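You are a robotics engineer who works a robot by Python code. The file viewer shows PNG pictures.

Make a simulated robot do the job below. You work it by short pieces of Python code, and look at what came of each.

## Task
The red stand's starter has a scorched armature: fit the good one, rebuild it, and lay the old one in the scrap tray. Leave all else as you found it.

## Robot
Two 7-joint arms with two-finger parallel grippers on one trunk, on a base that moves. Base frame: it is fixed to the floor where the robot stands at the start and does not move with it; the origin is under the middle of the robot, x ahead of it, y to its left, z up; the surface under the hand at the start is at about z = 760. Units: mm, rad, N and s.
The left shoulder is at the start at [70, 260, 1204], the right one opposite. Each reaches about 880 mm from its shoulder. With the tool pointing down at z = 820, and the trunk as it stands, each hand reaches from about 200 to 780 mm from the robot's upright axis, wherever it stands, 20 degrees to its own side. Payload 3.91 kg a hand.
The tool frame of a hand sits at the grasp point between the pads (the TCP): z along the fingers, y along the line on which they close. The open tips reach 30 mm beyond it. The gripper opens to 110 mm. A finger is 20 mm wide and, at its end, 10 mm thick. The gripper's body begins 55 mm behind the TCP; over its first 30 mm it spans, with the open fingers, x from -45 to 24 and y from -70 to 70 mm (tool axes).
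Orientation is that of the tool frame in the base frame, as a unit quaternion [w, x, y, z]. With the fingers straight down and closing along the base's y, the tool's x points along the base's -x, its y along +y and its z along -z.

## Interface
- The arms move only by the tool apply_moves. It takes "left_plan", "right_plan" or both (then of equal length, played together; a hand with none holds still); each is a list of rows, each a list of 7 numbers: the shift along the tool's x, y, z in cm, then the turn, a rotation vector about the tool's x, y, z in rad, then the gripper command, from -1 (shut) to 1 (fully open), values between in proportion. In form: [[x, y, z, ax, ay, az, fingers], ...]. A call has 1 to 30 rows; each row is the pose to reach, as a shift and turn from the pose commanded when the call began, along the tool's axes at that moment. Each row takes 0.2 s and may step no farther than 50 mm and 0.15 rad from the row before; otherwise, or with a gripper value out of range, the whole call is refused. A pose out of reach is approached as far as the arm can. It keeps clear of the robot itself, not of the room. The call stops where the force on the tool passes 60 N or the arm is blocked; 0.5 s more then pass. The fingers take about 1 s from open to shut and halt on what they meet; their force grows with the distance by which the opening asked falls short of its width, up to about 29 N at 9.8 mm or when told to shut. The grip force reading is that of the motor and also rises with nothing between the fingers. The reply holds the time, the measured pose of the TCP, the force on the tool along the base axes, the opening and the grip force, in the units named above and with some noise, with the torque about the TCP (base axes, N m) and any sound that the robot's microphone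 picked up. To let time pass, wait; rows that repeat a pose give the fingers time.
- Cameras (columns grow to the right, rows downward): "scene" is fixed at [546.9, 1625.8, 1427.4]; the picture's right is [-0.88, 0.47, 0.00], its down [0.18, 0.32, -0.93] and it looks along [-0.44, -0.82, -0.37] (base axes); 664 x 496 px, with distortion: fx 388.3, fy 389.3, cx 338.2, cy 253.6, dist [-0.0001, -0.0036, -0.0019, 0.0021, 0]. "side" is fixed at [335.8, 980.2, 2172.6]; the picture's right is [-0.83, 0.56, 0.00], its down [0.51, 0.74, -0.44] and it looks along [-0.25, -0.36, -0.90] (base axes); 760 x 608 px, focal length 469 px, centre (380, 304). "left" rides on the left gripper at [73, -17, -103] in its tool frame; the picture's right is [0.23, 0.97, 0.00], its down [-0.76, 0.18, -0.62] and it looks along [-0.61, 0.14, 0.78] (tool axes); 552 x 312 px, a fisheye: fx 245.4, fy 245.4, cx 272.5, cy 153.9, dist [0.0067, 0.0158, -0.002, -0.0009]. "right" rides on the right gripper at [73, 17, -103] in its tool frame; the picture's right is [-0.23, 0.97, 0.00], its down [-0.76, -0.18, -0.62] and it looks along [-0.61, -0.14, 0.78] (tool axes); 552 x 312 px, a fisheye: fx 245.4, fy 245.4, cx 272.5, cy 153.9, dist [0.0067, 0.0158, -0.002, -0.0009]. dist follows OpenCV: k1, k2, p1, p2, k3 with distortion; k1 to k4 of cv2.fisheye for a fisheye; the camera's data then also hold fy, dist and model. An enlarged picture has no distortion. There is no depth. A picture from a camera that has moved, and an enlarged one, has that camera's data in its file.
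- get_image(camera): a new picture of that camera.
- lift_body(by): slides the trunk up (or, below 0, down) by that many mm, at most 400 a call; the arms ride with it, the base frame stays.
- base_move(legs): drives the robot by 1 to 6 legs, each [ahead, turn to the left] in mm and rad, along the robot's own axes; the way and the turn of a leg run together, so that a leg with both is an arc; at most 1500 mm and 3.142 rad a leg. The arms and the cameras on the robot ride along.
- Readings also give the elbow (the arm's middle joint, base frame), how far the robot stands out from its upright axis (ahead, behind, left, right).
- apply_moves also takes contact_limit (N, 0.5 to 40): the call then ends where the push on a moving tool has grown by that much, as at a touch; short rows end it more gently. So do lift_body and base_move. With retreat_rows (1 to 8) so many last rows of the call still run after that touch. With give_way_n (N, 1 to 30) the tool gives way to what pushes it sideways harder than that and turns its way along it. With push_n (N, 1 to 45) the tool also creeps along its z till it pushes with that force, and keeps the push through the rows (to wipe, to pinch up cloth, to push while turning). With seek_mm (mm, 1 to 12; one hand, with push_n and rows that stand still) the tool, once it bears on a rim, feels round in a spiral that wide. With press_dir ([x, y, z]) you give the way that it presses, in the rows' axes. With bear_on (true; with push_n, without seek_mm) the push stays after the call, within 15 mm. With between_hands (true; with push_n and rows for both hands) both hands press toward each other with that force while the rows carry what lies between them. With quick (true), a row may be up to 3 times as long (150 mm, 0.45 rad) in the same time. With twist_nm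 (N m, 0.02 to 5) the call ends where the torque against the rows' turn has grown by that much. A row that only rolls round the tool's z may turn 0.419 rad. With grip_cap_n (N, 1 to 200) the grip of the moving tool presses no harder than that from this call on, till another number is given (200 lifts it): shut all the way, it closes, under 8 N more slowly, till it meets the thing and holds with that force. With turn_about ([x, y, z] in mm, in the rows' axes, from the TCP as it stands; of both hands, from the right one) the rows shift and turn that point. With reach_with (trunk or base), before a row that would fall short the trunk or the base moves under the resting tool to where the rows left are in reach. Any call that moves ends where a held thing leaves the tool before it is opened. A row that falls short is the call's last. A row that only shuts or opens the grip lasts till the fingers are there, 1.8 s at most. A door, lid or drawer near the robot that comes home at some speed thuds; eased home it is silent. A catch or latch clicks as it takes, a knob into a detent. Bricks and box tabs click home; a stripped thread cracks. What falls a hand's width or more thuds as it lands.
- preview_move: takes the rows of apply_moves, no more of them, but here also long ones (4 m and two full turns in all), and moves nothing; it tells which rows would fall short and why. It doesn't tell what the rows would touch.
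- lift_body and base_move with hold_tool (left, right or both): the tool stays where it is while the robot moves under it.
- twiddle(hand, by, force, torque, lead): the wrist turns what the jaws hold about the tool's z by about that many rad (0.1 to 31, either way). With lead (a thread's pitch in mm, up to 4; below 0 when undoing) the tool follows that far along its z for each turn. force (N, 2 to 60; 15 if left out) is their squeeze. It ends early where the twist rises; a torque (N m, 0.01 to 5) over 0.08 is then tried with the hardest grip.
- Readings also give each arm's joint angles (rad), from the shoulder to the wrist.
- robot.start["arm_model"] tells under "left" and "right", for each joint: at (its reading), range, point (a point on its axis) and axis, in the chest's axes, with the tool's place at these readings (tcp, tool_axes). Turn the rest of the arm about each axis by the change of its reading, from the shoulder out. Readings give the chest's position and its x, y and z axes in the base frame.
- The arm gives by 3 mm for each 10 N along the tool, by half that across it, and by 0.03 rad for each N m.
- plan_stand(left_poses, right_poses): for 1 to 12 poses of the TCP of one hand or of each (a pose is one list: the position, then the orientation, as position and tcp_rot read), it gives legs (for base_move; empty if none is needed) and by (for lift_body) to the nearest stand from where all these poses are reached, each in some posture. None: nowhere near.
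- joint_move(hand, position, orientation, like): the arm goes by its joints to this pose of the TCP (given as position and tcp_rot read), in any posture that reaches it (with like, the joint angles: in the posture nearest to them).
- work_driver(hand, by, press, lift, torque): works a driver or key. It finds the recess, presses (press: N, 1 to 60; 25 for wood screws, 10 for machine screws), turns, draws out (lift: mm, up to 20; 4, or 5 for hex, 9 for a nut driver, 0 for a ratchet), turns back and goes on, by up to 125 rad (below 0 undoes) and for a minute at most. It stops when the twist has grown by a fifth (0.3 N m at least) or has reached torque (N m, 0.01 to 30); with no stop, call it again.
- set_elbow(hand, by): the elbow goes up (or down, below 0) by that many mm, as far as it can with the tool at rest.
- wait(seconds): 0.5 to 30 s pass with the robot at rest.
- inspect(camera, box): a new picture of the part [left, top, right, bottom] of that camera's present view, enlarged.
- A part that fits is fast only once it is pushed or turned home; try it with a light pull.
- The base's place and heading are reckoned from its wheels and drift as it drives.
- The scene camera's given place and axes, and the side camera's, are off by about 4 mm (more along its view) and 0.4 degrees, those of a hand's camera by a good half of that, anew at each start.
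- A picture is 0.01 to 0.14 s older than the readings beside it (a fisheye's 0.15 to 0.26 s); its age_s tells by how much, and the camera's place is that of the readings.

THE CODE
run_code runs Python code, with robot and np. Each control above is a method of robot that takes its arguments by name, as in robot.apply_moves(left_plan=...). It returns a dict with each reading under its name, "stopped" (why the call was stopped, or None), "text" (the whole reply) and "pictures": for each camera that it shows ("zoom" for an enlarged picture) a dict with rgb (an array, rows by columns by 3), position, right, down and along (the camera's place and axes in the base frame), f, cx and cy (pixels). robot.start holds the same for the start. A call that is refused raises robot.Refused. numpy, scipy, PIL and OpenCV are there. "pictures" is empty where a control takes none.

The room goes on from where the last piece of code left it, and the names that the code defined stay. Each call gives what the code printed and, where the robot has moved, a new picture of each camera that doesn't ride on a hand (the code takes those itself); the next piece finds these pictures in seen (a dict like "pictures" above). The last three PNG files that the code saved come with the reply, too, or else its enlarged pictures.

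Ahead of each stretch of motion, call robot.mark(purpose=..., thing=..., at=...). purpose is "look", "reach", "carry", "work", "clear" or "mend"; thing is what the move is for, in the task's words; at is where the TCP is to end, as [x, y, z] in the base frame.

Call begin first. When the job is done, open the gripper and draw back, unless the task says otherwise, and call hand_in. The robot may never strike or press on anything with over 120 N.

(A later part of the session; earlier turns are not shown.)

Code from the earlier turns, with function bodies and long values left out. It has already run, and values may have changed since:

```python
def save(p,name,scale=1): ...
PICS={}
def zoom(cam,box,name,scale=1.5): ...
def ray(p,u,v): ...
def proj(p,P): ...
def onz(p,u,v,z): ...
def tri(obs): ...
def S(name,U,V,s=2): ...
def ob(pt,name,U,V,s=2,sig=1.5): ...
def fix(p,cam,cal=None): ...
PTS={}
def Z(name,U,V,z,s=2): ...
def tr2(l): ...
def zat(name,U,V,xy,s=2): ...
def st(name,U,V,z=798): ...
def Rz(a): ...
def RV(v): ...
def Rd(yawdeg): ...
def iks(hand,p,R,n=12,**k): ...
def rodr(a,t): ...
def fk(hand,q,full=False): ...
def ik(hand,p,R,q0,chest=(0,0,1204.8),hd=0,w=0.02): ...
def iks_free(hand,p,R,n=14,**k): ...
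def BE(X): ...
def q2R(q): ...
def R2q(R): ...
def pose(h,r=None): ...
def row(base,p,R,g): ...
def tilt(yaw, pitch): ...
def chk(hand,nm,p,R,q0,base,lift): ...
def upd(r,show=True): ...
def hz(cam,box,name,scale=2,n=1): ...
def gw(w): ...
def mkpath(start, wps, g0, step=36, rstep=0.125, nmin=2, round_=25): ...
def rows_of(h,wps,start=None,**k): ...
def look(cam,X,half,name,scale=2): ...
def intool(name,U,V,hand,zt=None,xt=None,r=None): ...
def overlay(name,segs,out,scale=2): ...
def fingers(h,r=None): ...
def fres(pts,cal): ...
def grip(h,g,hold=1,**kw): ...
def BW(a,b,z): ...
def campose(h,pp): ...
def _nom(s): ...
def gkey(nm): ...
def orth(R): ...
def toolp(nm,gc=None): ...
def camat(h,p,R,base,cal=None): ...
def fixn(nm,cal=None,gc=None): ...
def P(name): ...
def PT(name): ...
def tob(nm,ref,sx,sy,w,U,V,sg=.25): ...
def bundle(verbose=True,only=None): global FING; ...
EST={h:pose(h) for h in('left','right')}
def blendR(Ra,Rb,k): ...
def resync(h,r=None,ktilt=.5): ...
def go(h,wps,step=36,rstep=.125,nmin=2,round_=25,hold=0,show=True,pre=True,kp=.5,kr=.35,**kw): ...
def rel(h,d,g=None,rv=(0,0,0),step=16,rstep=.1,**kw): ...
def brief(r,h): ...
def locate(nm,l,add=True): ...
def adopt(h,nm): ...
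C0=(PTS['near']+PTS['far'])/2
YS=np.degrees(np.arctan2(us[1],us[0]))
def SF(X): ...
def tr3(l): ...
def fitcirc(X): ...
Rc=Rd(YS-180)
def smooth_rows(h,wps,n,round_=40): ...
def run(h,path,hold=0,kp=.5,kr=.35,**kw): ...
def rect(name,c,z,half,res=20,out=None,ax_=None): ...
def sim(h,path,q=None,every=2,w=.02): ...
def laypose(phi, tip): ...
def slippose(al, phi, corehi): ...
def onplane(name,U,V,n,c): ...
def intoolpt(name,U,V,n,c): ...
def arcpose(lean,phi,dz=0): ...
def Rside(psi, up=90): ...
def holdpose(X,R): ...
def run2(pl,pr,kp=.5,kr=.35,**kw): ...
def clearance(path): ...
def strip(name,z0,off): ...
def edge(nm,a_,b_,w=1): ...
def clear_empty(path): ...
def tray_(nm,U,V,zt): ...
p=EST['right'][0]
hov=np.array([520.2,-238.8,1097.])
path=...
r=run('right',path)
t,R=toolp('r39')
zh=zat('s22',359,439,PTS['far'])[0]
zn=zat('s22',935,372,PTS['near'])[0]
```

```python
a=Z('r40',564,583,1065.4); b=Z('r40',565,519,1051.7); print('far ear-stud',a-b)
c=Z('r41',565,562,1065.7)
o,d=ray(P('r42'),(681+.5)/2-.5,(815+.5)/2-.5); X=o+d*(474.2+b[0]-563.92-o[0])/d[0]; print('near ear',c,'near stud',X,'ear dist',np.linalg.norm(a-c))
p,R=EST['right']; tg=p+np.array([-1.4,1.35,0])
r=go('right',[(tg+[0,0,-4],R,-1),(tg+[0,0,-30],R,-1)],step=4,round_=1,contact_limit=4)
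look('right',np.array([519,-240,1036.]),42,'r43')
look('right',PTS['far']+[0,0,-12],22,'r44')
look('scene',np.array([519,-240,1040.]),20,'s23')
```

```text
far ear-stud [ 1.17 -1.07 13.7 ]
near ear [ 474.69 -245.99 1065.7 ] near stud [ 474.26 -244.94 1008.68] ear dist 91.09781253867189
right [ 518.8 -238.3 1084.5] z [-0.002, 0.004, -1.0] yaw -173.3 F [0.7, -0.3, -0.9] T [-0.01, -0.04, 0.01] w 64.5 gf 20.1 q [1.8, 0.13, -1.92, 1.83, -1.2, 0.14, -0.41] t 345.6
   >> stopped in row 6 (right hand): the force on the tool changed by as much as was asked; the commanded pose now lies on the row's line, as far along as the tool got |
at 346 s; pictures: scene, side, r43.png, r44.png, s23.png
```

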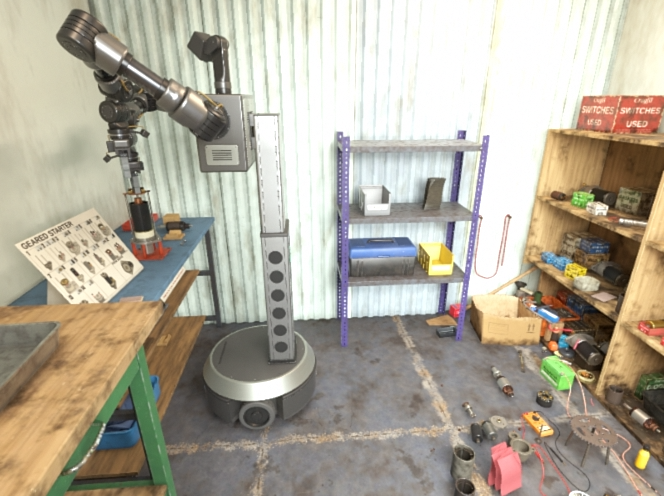

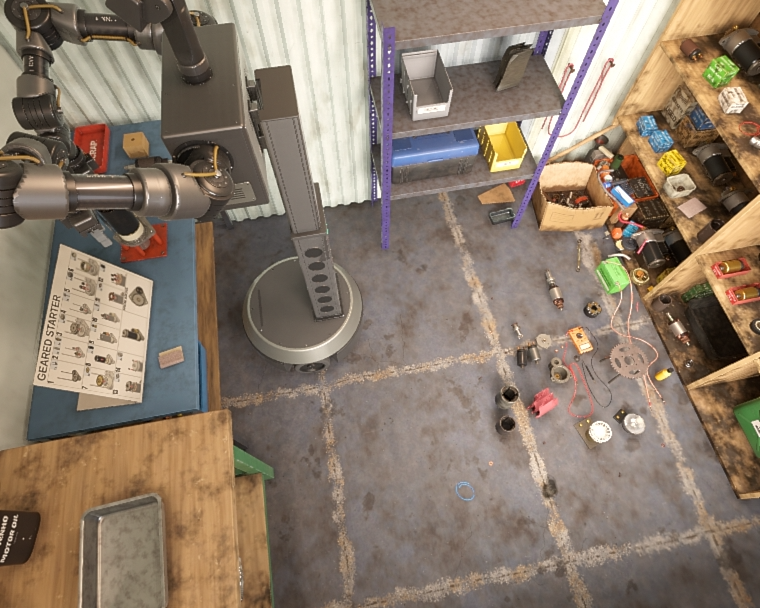

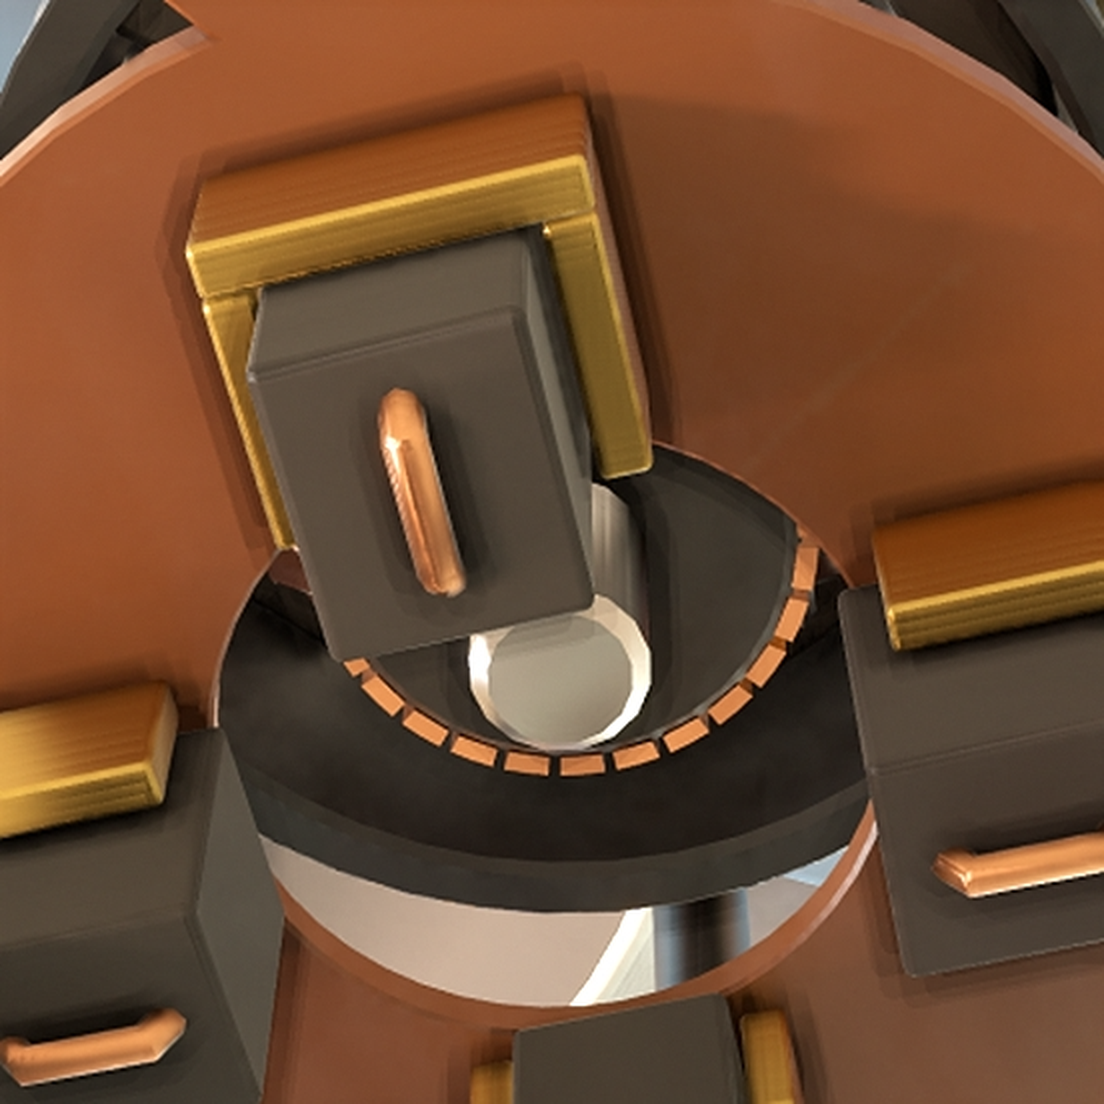

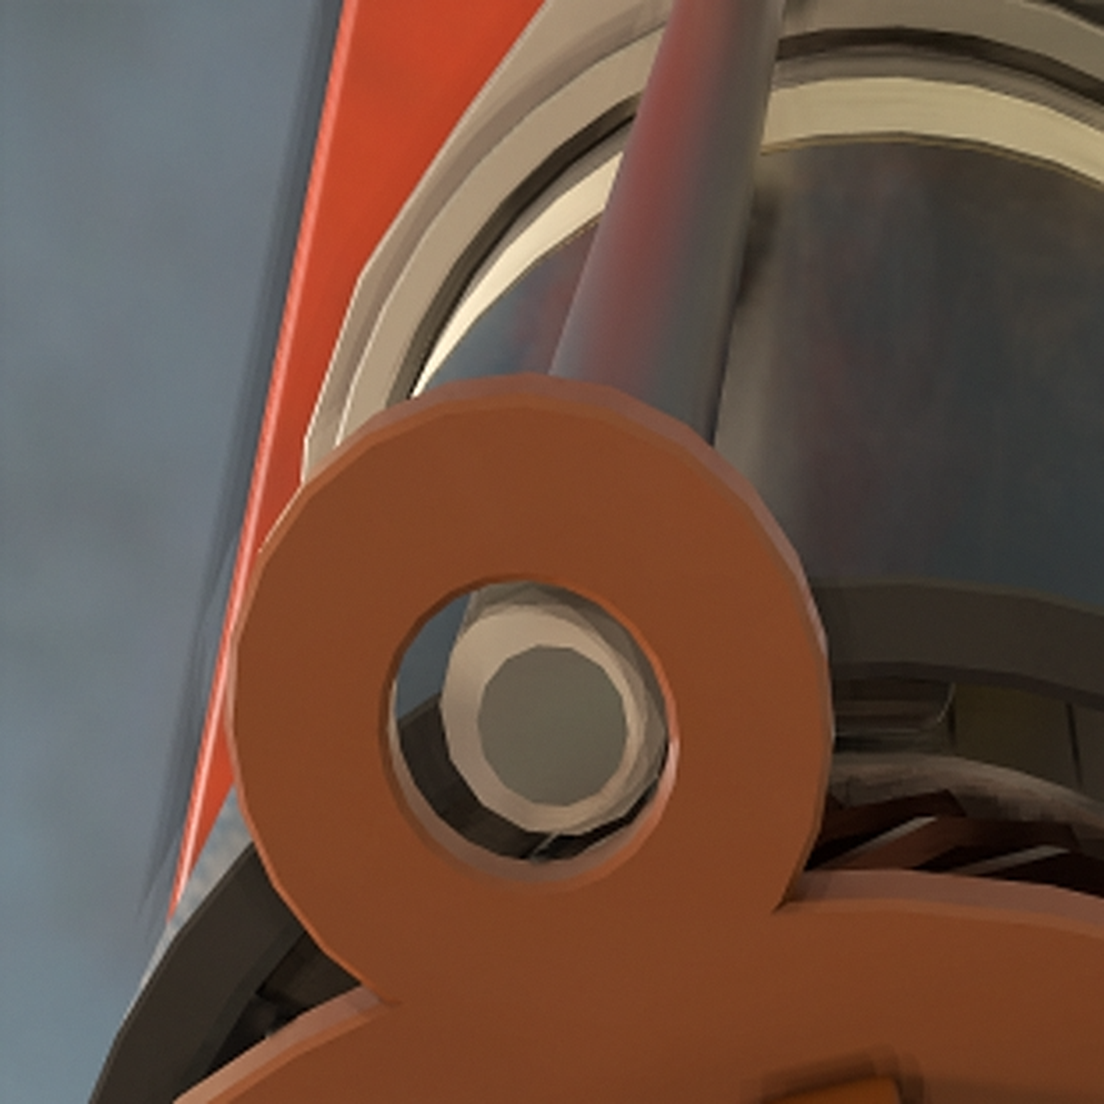

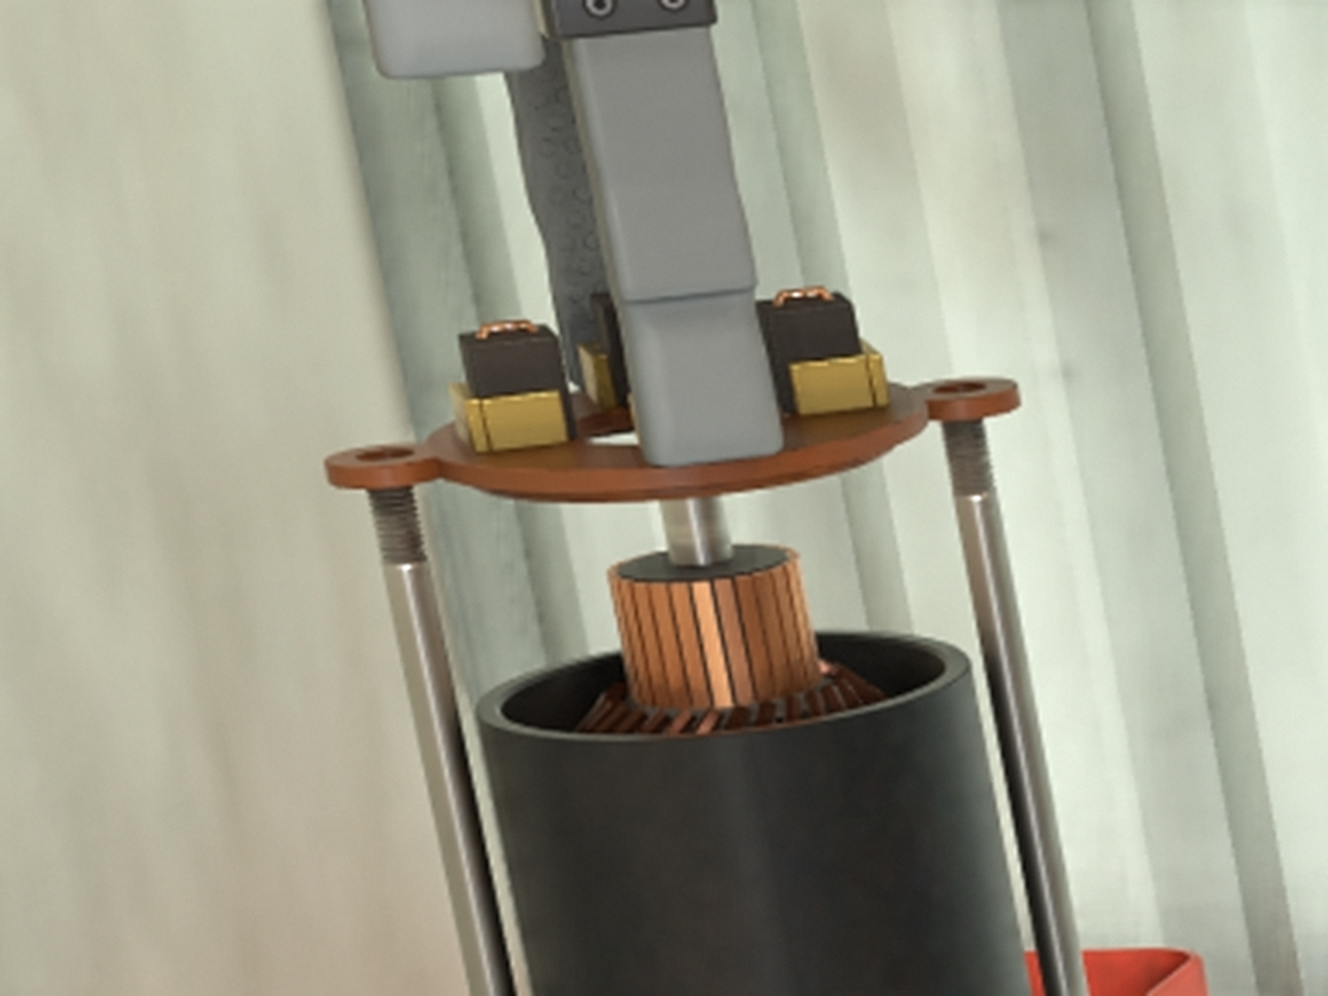

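```python
print('scene far ear',zat('s23',384,456,PTS['far']),'stud',zat('s23',394,500,PTS['far']),zat('s23',404,565,PTS['far']))
print('scene near ear',zat('s23',959,388,PTS['near']),'stud',zat('s23',965,430,PTS['near']),zat('s23',974,494,PTS['near']))
zh=zat('s23',384,456,PTS['far'])[0]
a=Z('r44',530,733,zh); b=Z('r44',553,724,1051.7); print('far ear-stud',a-b, a,b)
print('hole dia',np.linalg.norm(Z('r44',381,728,zh)-Z('r44',680,738,zh)),'stud dia',np.linalg.norm(Z('r44',441,712,1050.5)-Z('r44',665,716,1050.5)))
st=Z('r43',560,679,1044.8); print('stub',st)
# brush inner lower/upper corners
zt=zh+17.9
for k,(U,V) in dict(farL=(333,660),farR=(594,607),Rin1=(871,771),Rin2=(913,977),Lin=(190,920)).items(): print(k,(SF[:2,:2].T@(Z('r43',U,V,zt)-st)[:2]).round(2) if np.shape(SF)==(3,3) else Z('r43',U,V,zt)-st)
o,d=ray(P('r43'),(701+.5)/2-.5,(930+.5)/2-.5); X=o+d*(st[0]-44.85-o[0])/d[0]; print('near stud',X)
look('right',PTS['near']+[0,0,2],22,'r45'); look('left',PTS['near']+[0,0,0],12,'l13')
```

```text
scene far ear (np.float64(1053.7), -0.2) stud (np.float64(1046.1), -0.3) (np.float64(1034.9), 0.2)
scene near ear (np.float64(1054.1), -0.1) stud (np.float64(1046.6), 0.1) (np.float64(1035.3), 0.6)
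far ear-stud [0.28 0.56 2.  ] [ 562.72 -234.56 1053.7 ] [ 562.44 -235.12 1051.7 ]
hole dia 9.352825190615397 stud dia 7.152316422277939
stub [ 517.23 -240.19 1044.8 ]
farL [16.12  8.33 26.8 ]
farR [17.45 -3.44 26.8 ]
Rin1 [  8.   -15.14  26.8 ]
Rin2 [ -3.4  -16.66  26.8 ]
Lin [ 3.41 17.12 26.8 ]
near stud [ 472.38 -245.88 1001.24]
Traceback (most recent call last):
  File "code81", line 12, in <module>
    look('right',PTS['near']+[0,0,2],22,'r45'); look('left',PTS['near']+[0,0,0],12,'l13')
                                                ~~~~^^^^^^^^^^^^^^^^^^^^^^^^^^^^^^^^^^^^^
  File "code21", line 39, in look
    return hz(cam,[max(0,u-half),max(0,v-half),min(W,u+half),min(H,v+half)],name,scale)
  File "code19", line 3, in hz
    Zs=[robot.inspect(camera=cam,box=[int(round(b)) for b in box])['pictures']['zoom'] for i in range(n)]
        ~~~~~~~~~~~~~^^^^^^^^^^^^^^^^^^^^^^^^^^^^^^^^^^^^^^^^^^^^^
Refused: -4 is not a number from 0 to 312
at 346 s; pictures: r45.png
```

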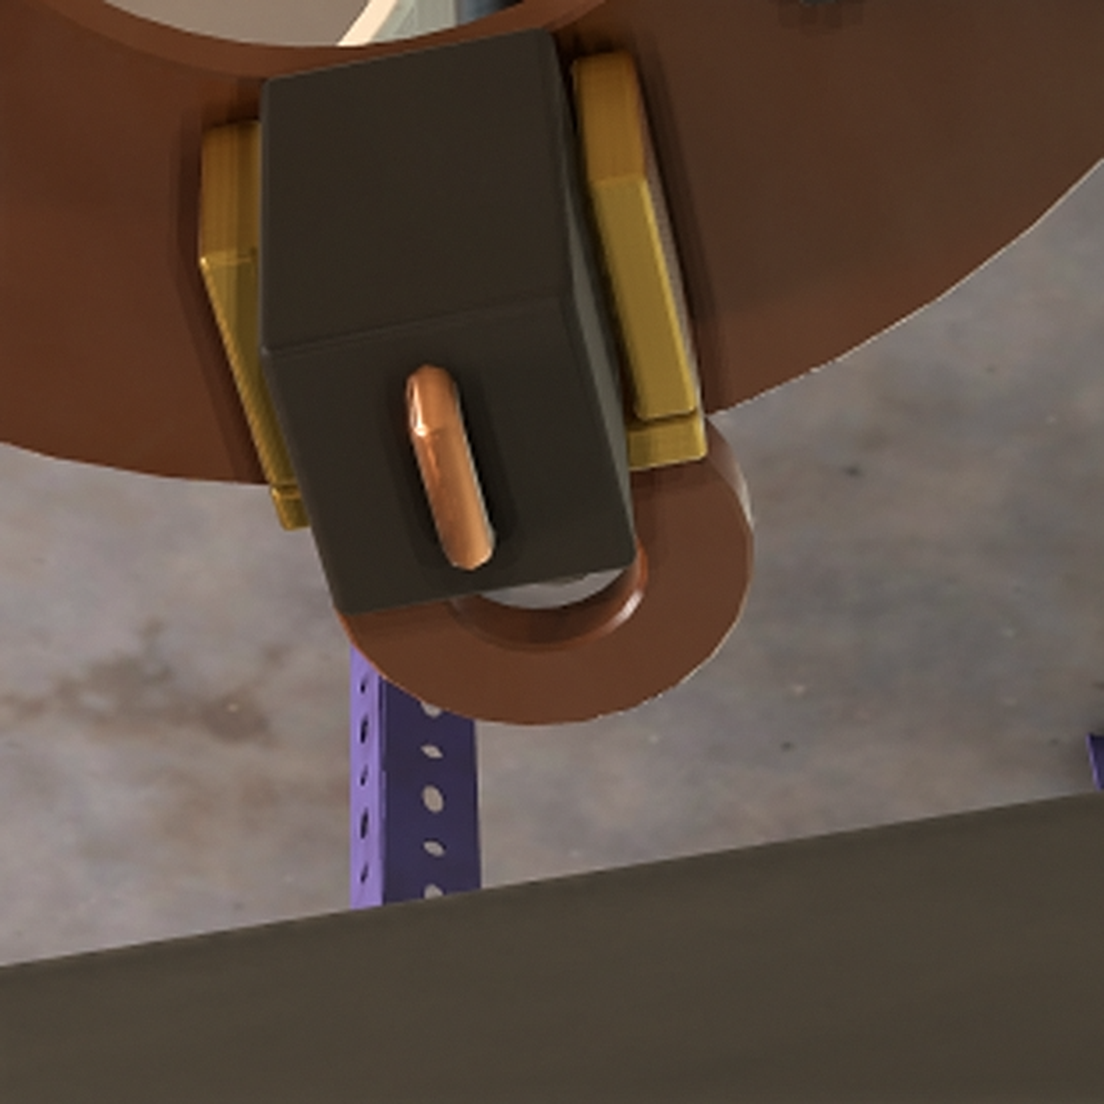

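```python
c=Z('r45',547,578,1054.1); o,d=ray(P('r45'),(482+.5)/2-.5,(8+.5)/2-.5); X=o+d*(c[0]+.3-o[0])/d[0]; print(c,X)
p,R=EST['right']; tg=p+np.array([-0.2,-0.6,0])
path=[(tg+[0,0,0.3],R,-1)]+[(tg+[0,0,-z],R,-1) for z in(0.5,2,4,7,11,15,18,19.5)]
r=run('right',path,contact_limit=4)
look('right',np.array([519,-240,1036.]),42,'r46')
look('right',PTS['far']+[0,0,-12],22,'r47')
look('scene',np.array([519,-240,1030.]),20,'s24')
```

```text
[ 472.79 -245.4  1054.1 ] [ 473.09 -243.76 1008.46]
right [ 519.6 -239.1 1063.9] z [-0.002, 0.004, -1.0] yaw -173.3 F [-0.3, -0.1, -0.6] T [-0.02, 0.02, -0.01] w 64.5 gf 19.9 q [1.76, 0.12, -1.95, 1.81, -1.18, 0.1, -0.42] t 347.7
at 348 s; pictures: scene, side, r46.png, r47.png, s24.png
```

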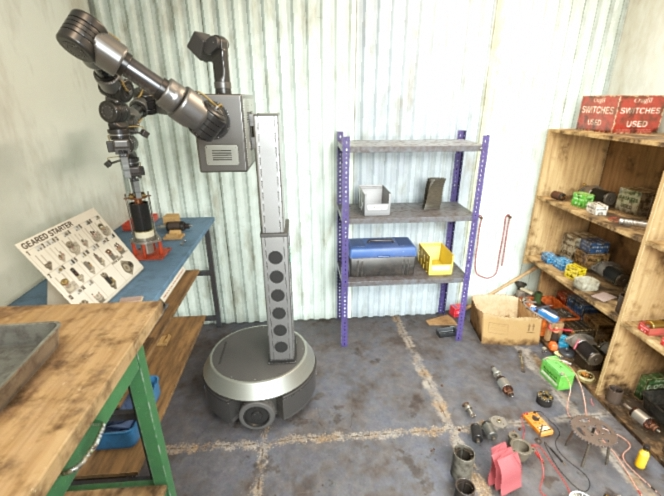

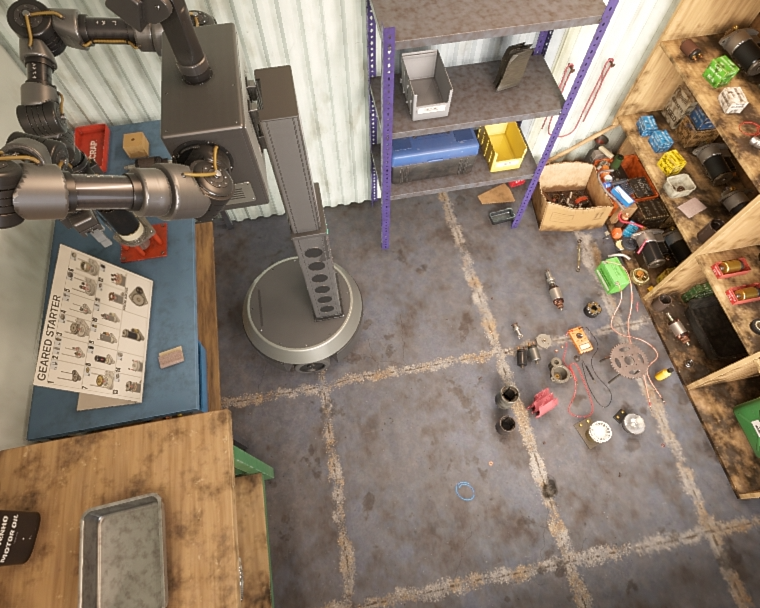

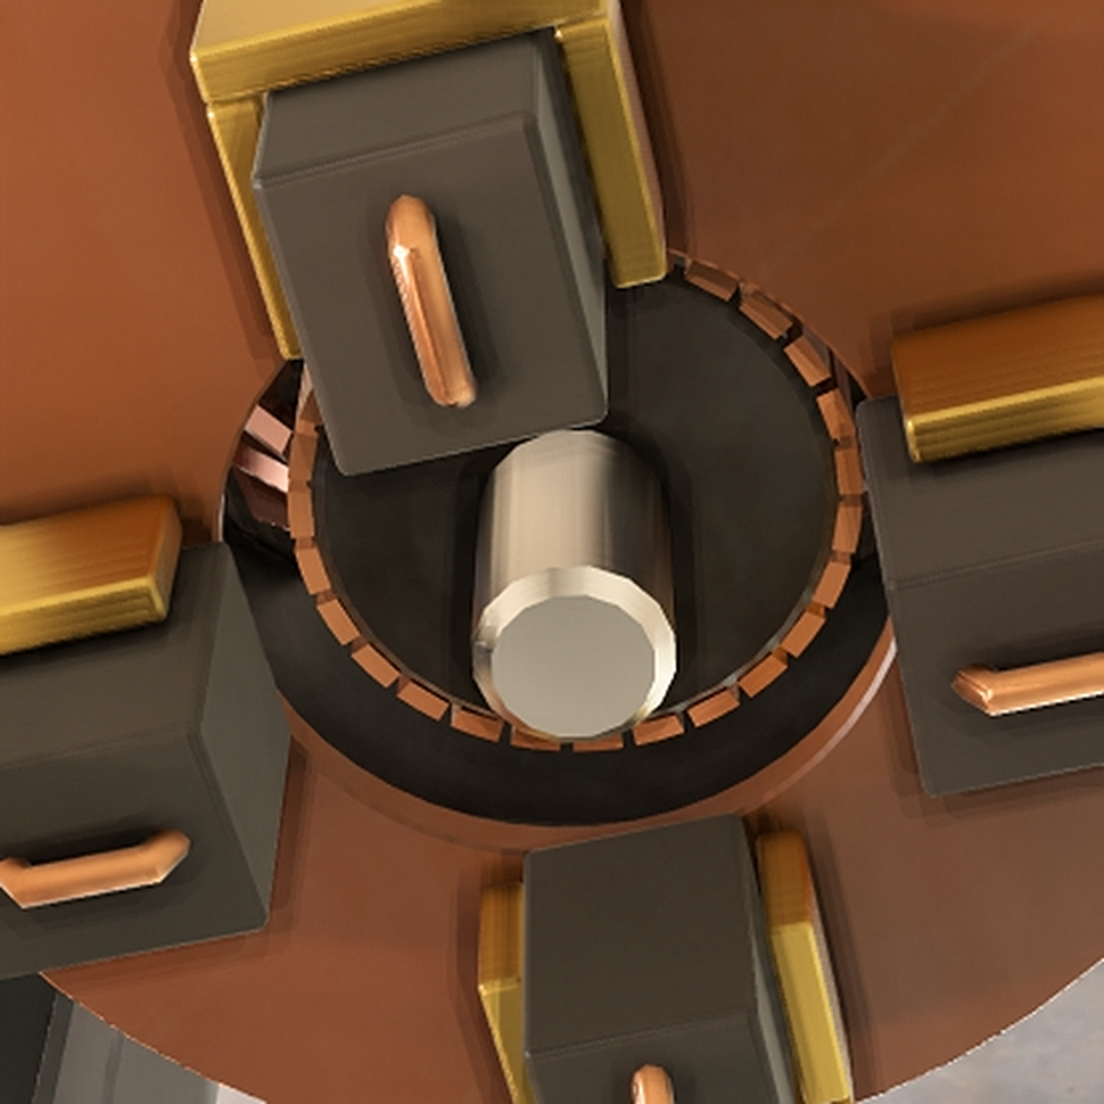

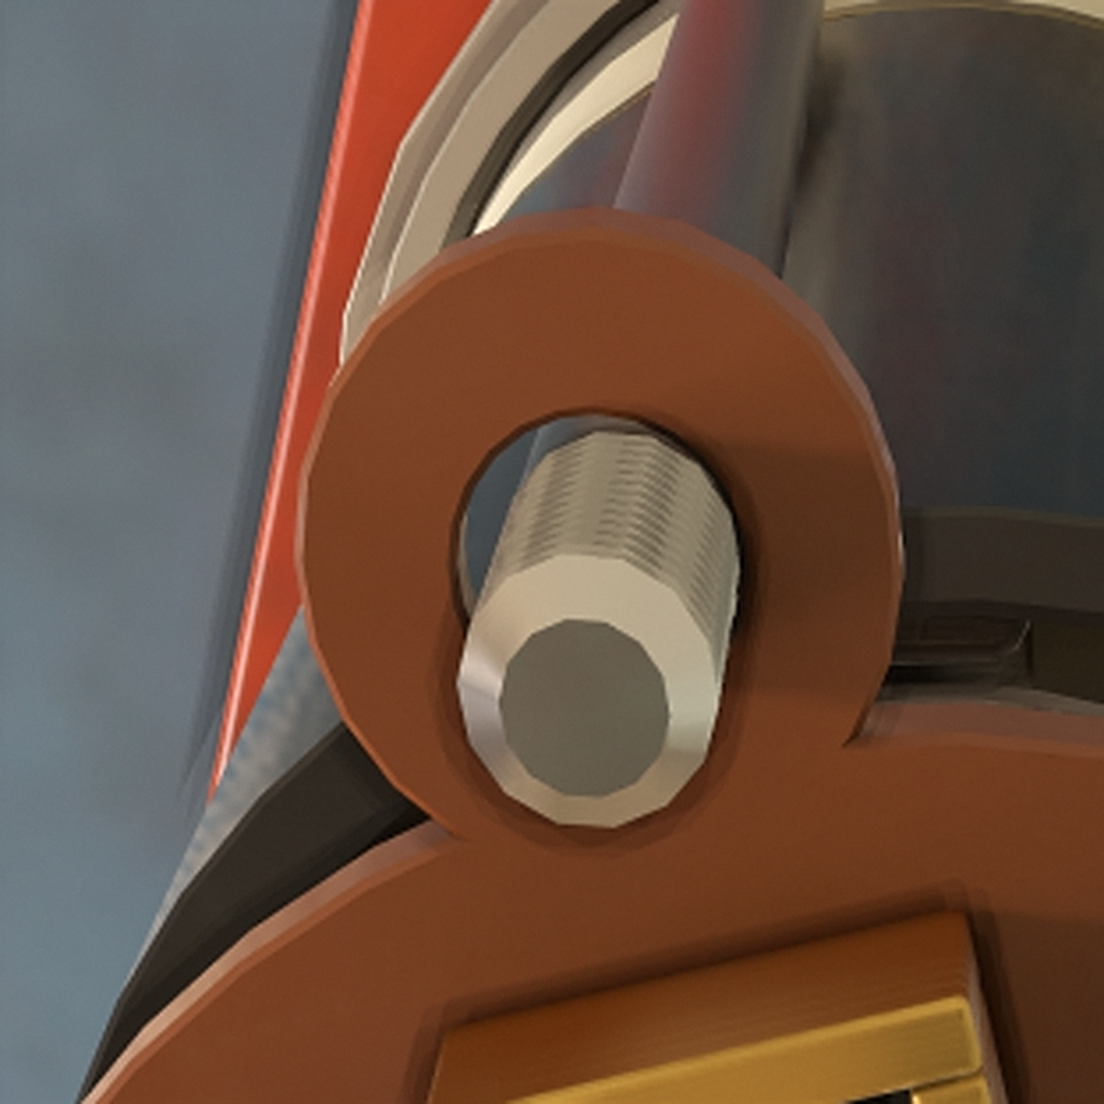

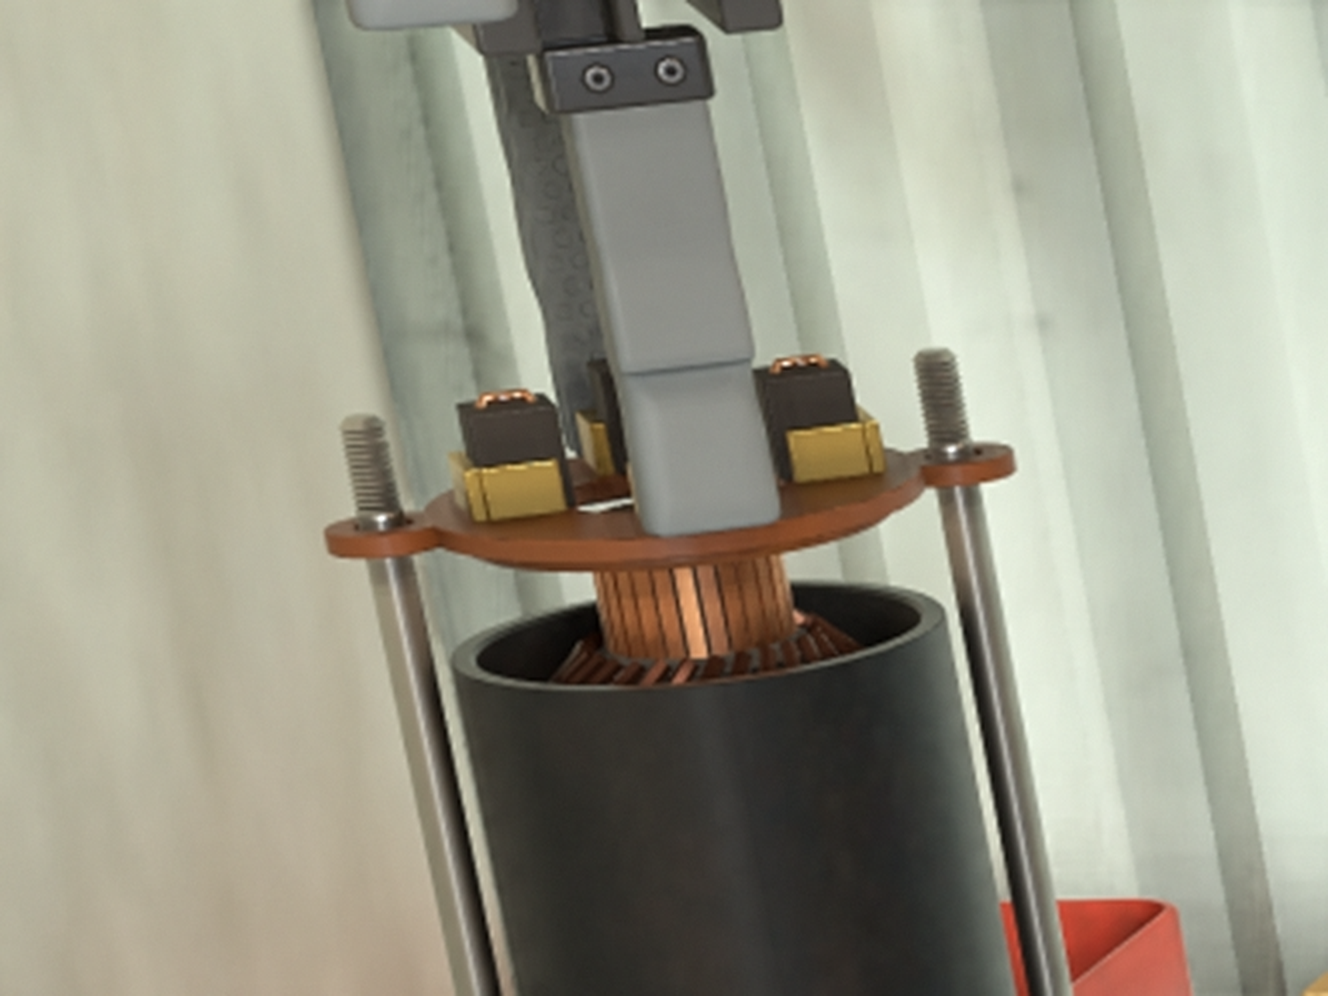

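```python
print(zat('s24',380,524,PTS['far']),zat('s24',957,453,PTS['near']),zat('s24',362,418,PTS['far']),zat('s24',935,352,PTS['near']))
zh=1033.4
cp=np.array([Z('r46',U,V,1029.0) for U,V in [(288,500),(303,585),(352,660),(450,722),(565,751),(690,726),(790,678),(842,598),(862,490),(830,372),(740,283)]])
from scipy.optimize import least_squares
s=least_squares(lambda x:np.linalg.norm(cp[:,:2]-x[:2],axis=1)-x[2],[519,-240,15]); cc=np.array([s.x[0],s.x[1],0]); print(s.x,s.fun.round(2))
print('stub',Z('r46',573,666,1044.8))
uu=np.array([np.cos(np.radians(YS)),np.sin(np.radians(YS)),0]); vv=np.cross([0,0,1],uu)
def uv(X): return np.round([(X-cc)@uu,(X-cc)@vv],2)
for k,(U,V,z) in dict(R_b=(857,403,0),R_t1=(888,585,17.9),R_t2=(930,795,17.9),L_b1=(224,541,0),L_b2=(290,738,0),L_t1=(195,735,17.9),L_t2=(268,925,17.9),N_b1=(526,853,0),N_b2=(742,814,0),N_t1=(528,1055,17.9),N_t2=(762,1012,17.9),F_t1=(341,476,17.9),F_t2=(606,420,17.9),F_o1=(252,180,17.9),F_o2=(530,113,17.9)).items():
    print(k,uv(Z('r46',U,V,zh+z)))
a=Z('r47',600,565,zh); b=Z('r47',585,707,1051.7); print('ear-stud',a-b)
```

```text
(np.float64(1033.4), 0.3) (np.float64(1033.7), -0.4) (np.float64(1051.7), -0.2) (np.float64(1051.6), 0.2)
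[ 518.45 -241.33   14.97] [-0.02  0.16  0.14 -0.25 -0.07 -0.31  0.47  0.1  -0.12 -0.02 -0.08]
stub [ 518.56 -241.25 1044.8 ]
R_b [  4.93 -15.31]
R_t1 [  4.94 -15.47]
R_t2 [ -6.57 -15.61]
L_b1 [ 4.48 17.3 ]
L_b2 [-7.62 17.3 ]
L_t1 [ 4.2  17.07]
L_t2 [-6.99 16.83]
N_b1 [-17.59   6.77]
N_b2 [-17.67  -5.23]
N_t1 [-17.59   6.38]
N_t2 [-17.48  -5.56]
F_t1 [15.54  6.91]
F_t2 [15.6  -4.93]
F_o1 [29.28  6.87]
F_o2 [29.49 -4.86]
ear-stud [ -0.68   0.92 -18.3 ]
at 348 s; pictures: none, as the robot has not moved
```

```python
p,R=EST['right']; tg=p+np.array([0.8,-0.8,0])
path=[(tg+[0,0,-z],R,-1) for z in(0.5,1.5,3,5,7,8)]
r=run('right',path,contact_limit=4)
look('scene',np.array([519,-240,1030.]),20,'s25')
look('right',np.array([519,-240,1030.]),48,'r48')
look('right',PTS['far']+[0,0,-18],22,'r49')
```

```text
right [ 519.5 -239.  1055.3] z [-0.002, 0.004, -1.0] yaw -173.5 F [-0.1, -0.3, -1.5] T [0.01, -0.01, -0.02] w 64.5 gf 19.7 q [1.74, 0.12, -1.96, 1.8, -1.18, 0.09, -0.43] t 349.4
at 349 s; pictures: scene, side, s25.png, r48.png, r49.png
```

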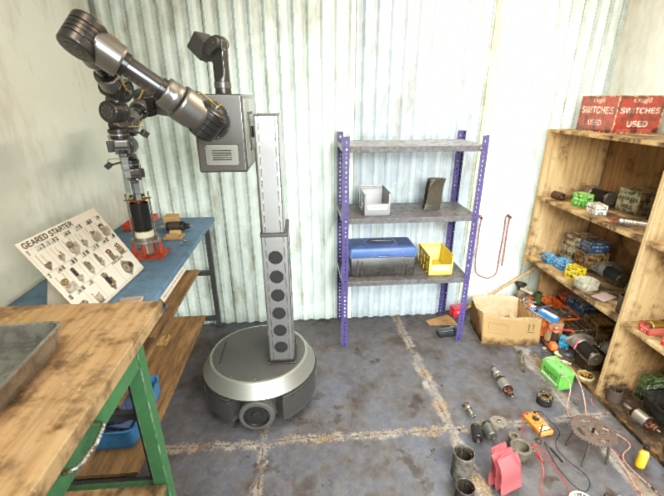

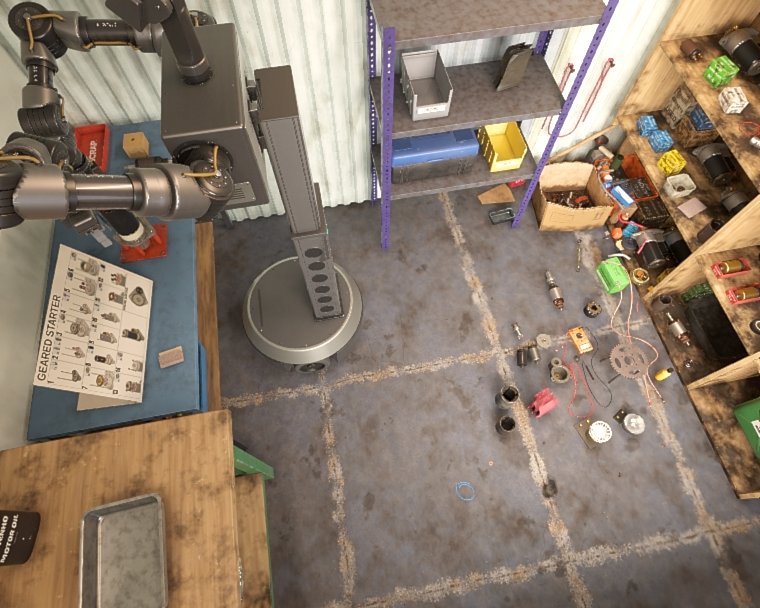

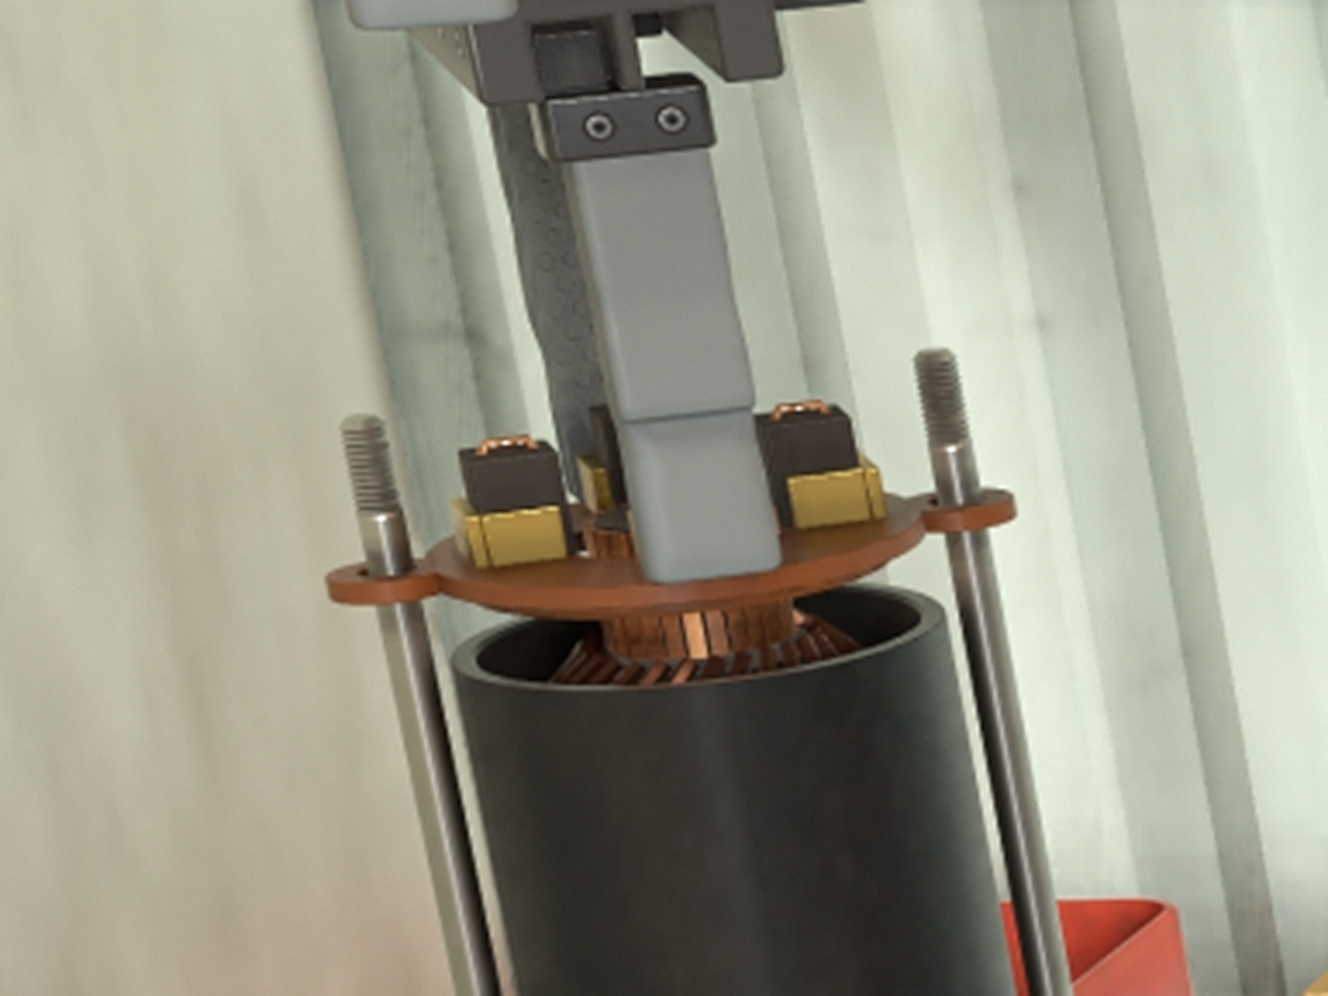

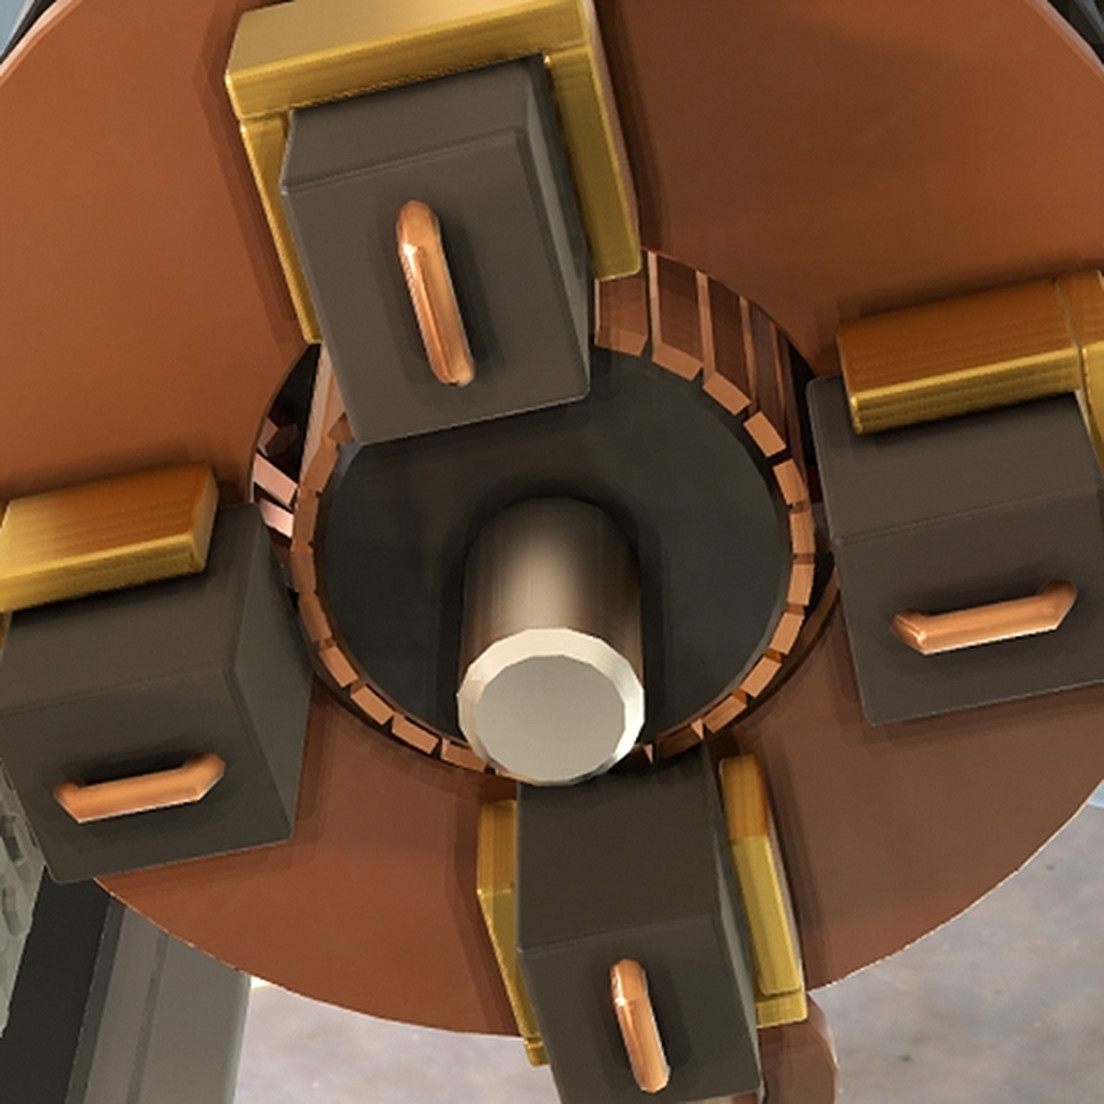

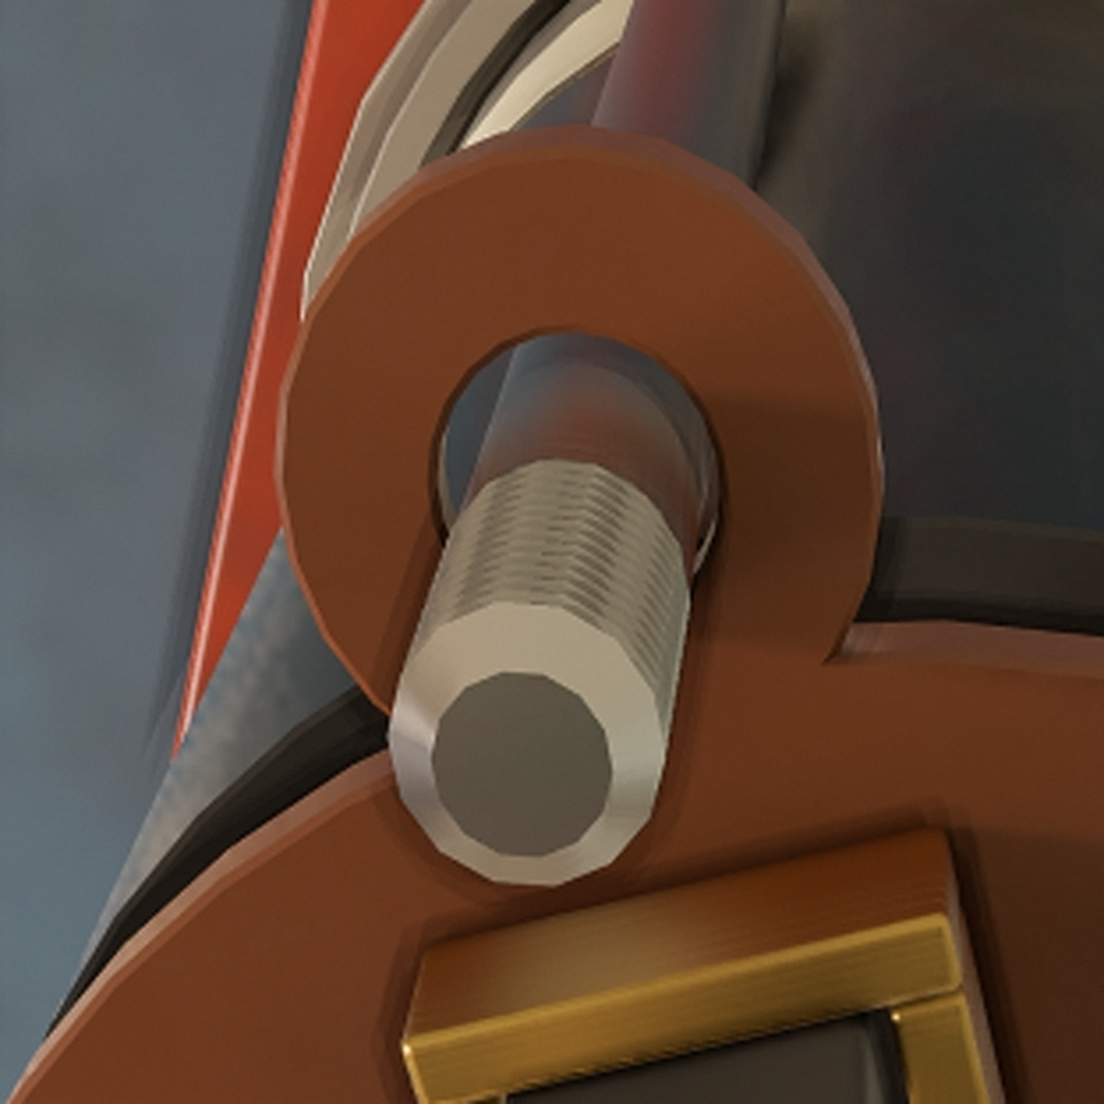

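```python
p,R=EST['right']; tg=p+np.array([0.1,-0.3,0])
path=[(tg+[0,0,-z],R,-1) for z in(2,5,8,11,12.5,14,15.5,17,18.5)]
r=run('right',path,contact_limit=6)
look('scene',np.array([519,-240,1030.]),20,'s26')
print(PICS['s7']['f'],PICS['s26']['f'])
save(PICS['s7'],'s7.png',2)
look('right',np.array([519,-240,1020.]),75,'r50')
```

```text
right [ 519.8 -239.9 1041.1] z [-0.002, 0.002, -1.0] yaw -173.5 F [-0.1, -0.4, 0.2] T [-0.03, -0.02, -0.03] w 64.5 gf 19.6 q [1.72, 0.12, -1.97, 1.79, -1.17, 0.06, -0.44] t 351.6
   >> stopped in row 8 (right hand): the force on the tool changed by as much as was asked; the commanded pose now lies on the row's line, as far along as the tool got | 
5960.0 4832.5
at 352 s; pictures: scene, side, s26.png, s7.png, r50.png
```

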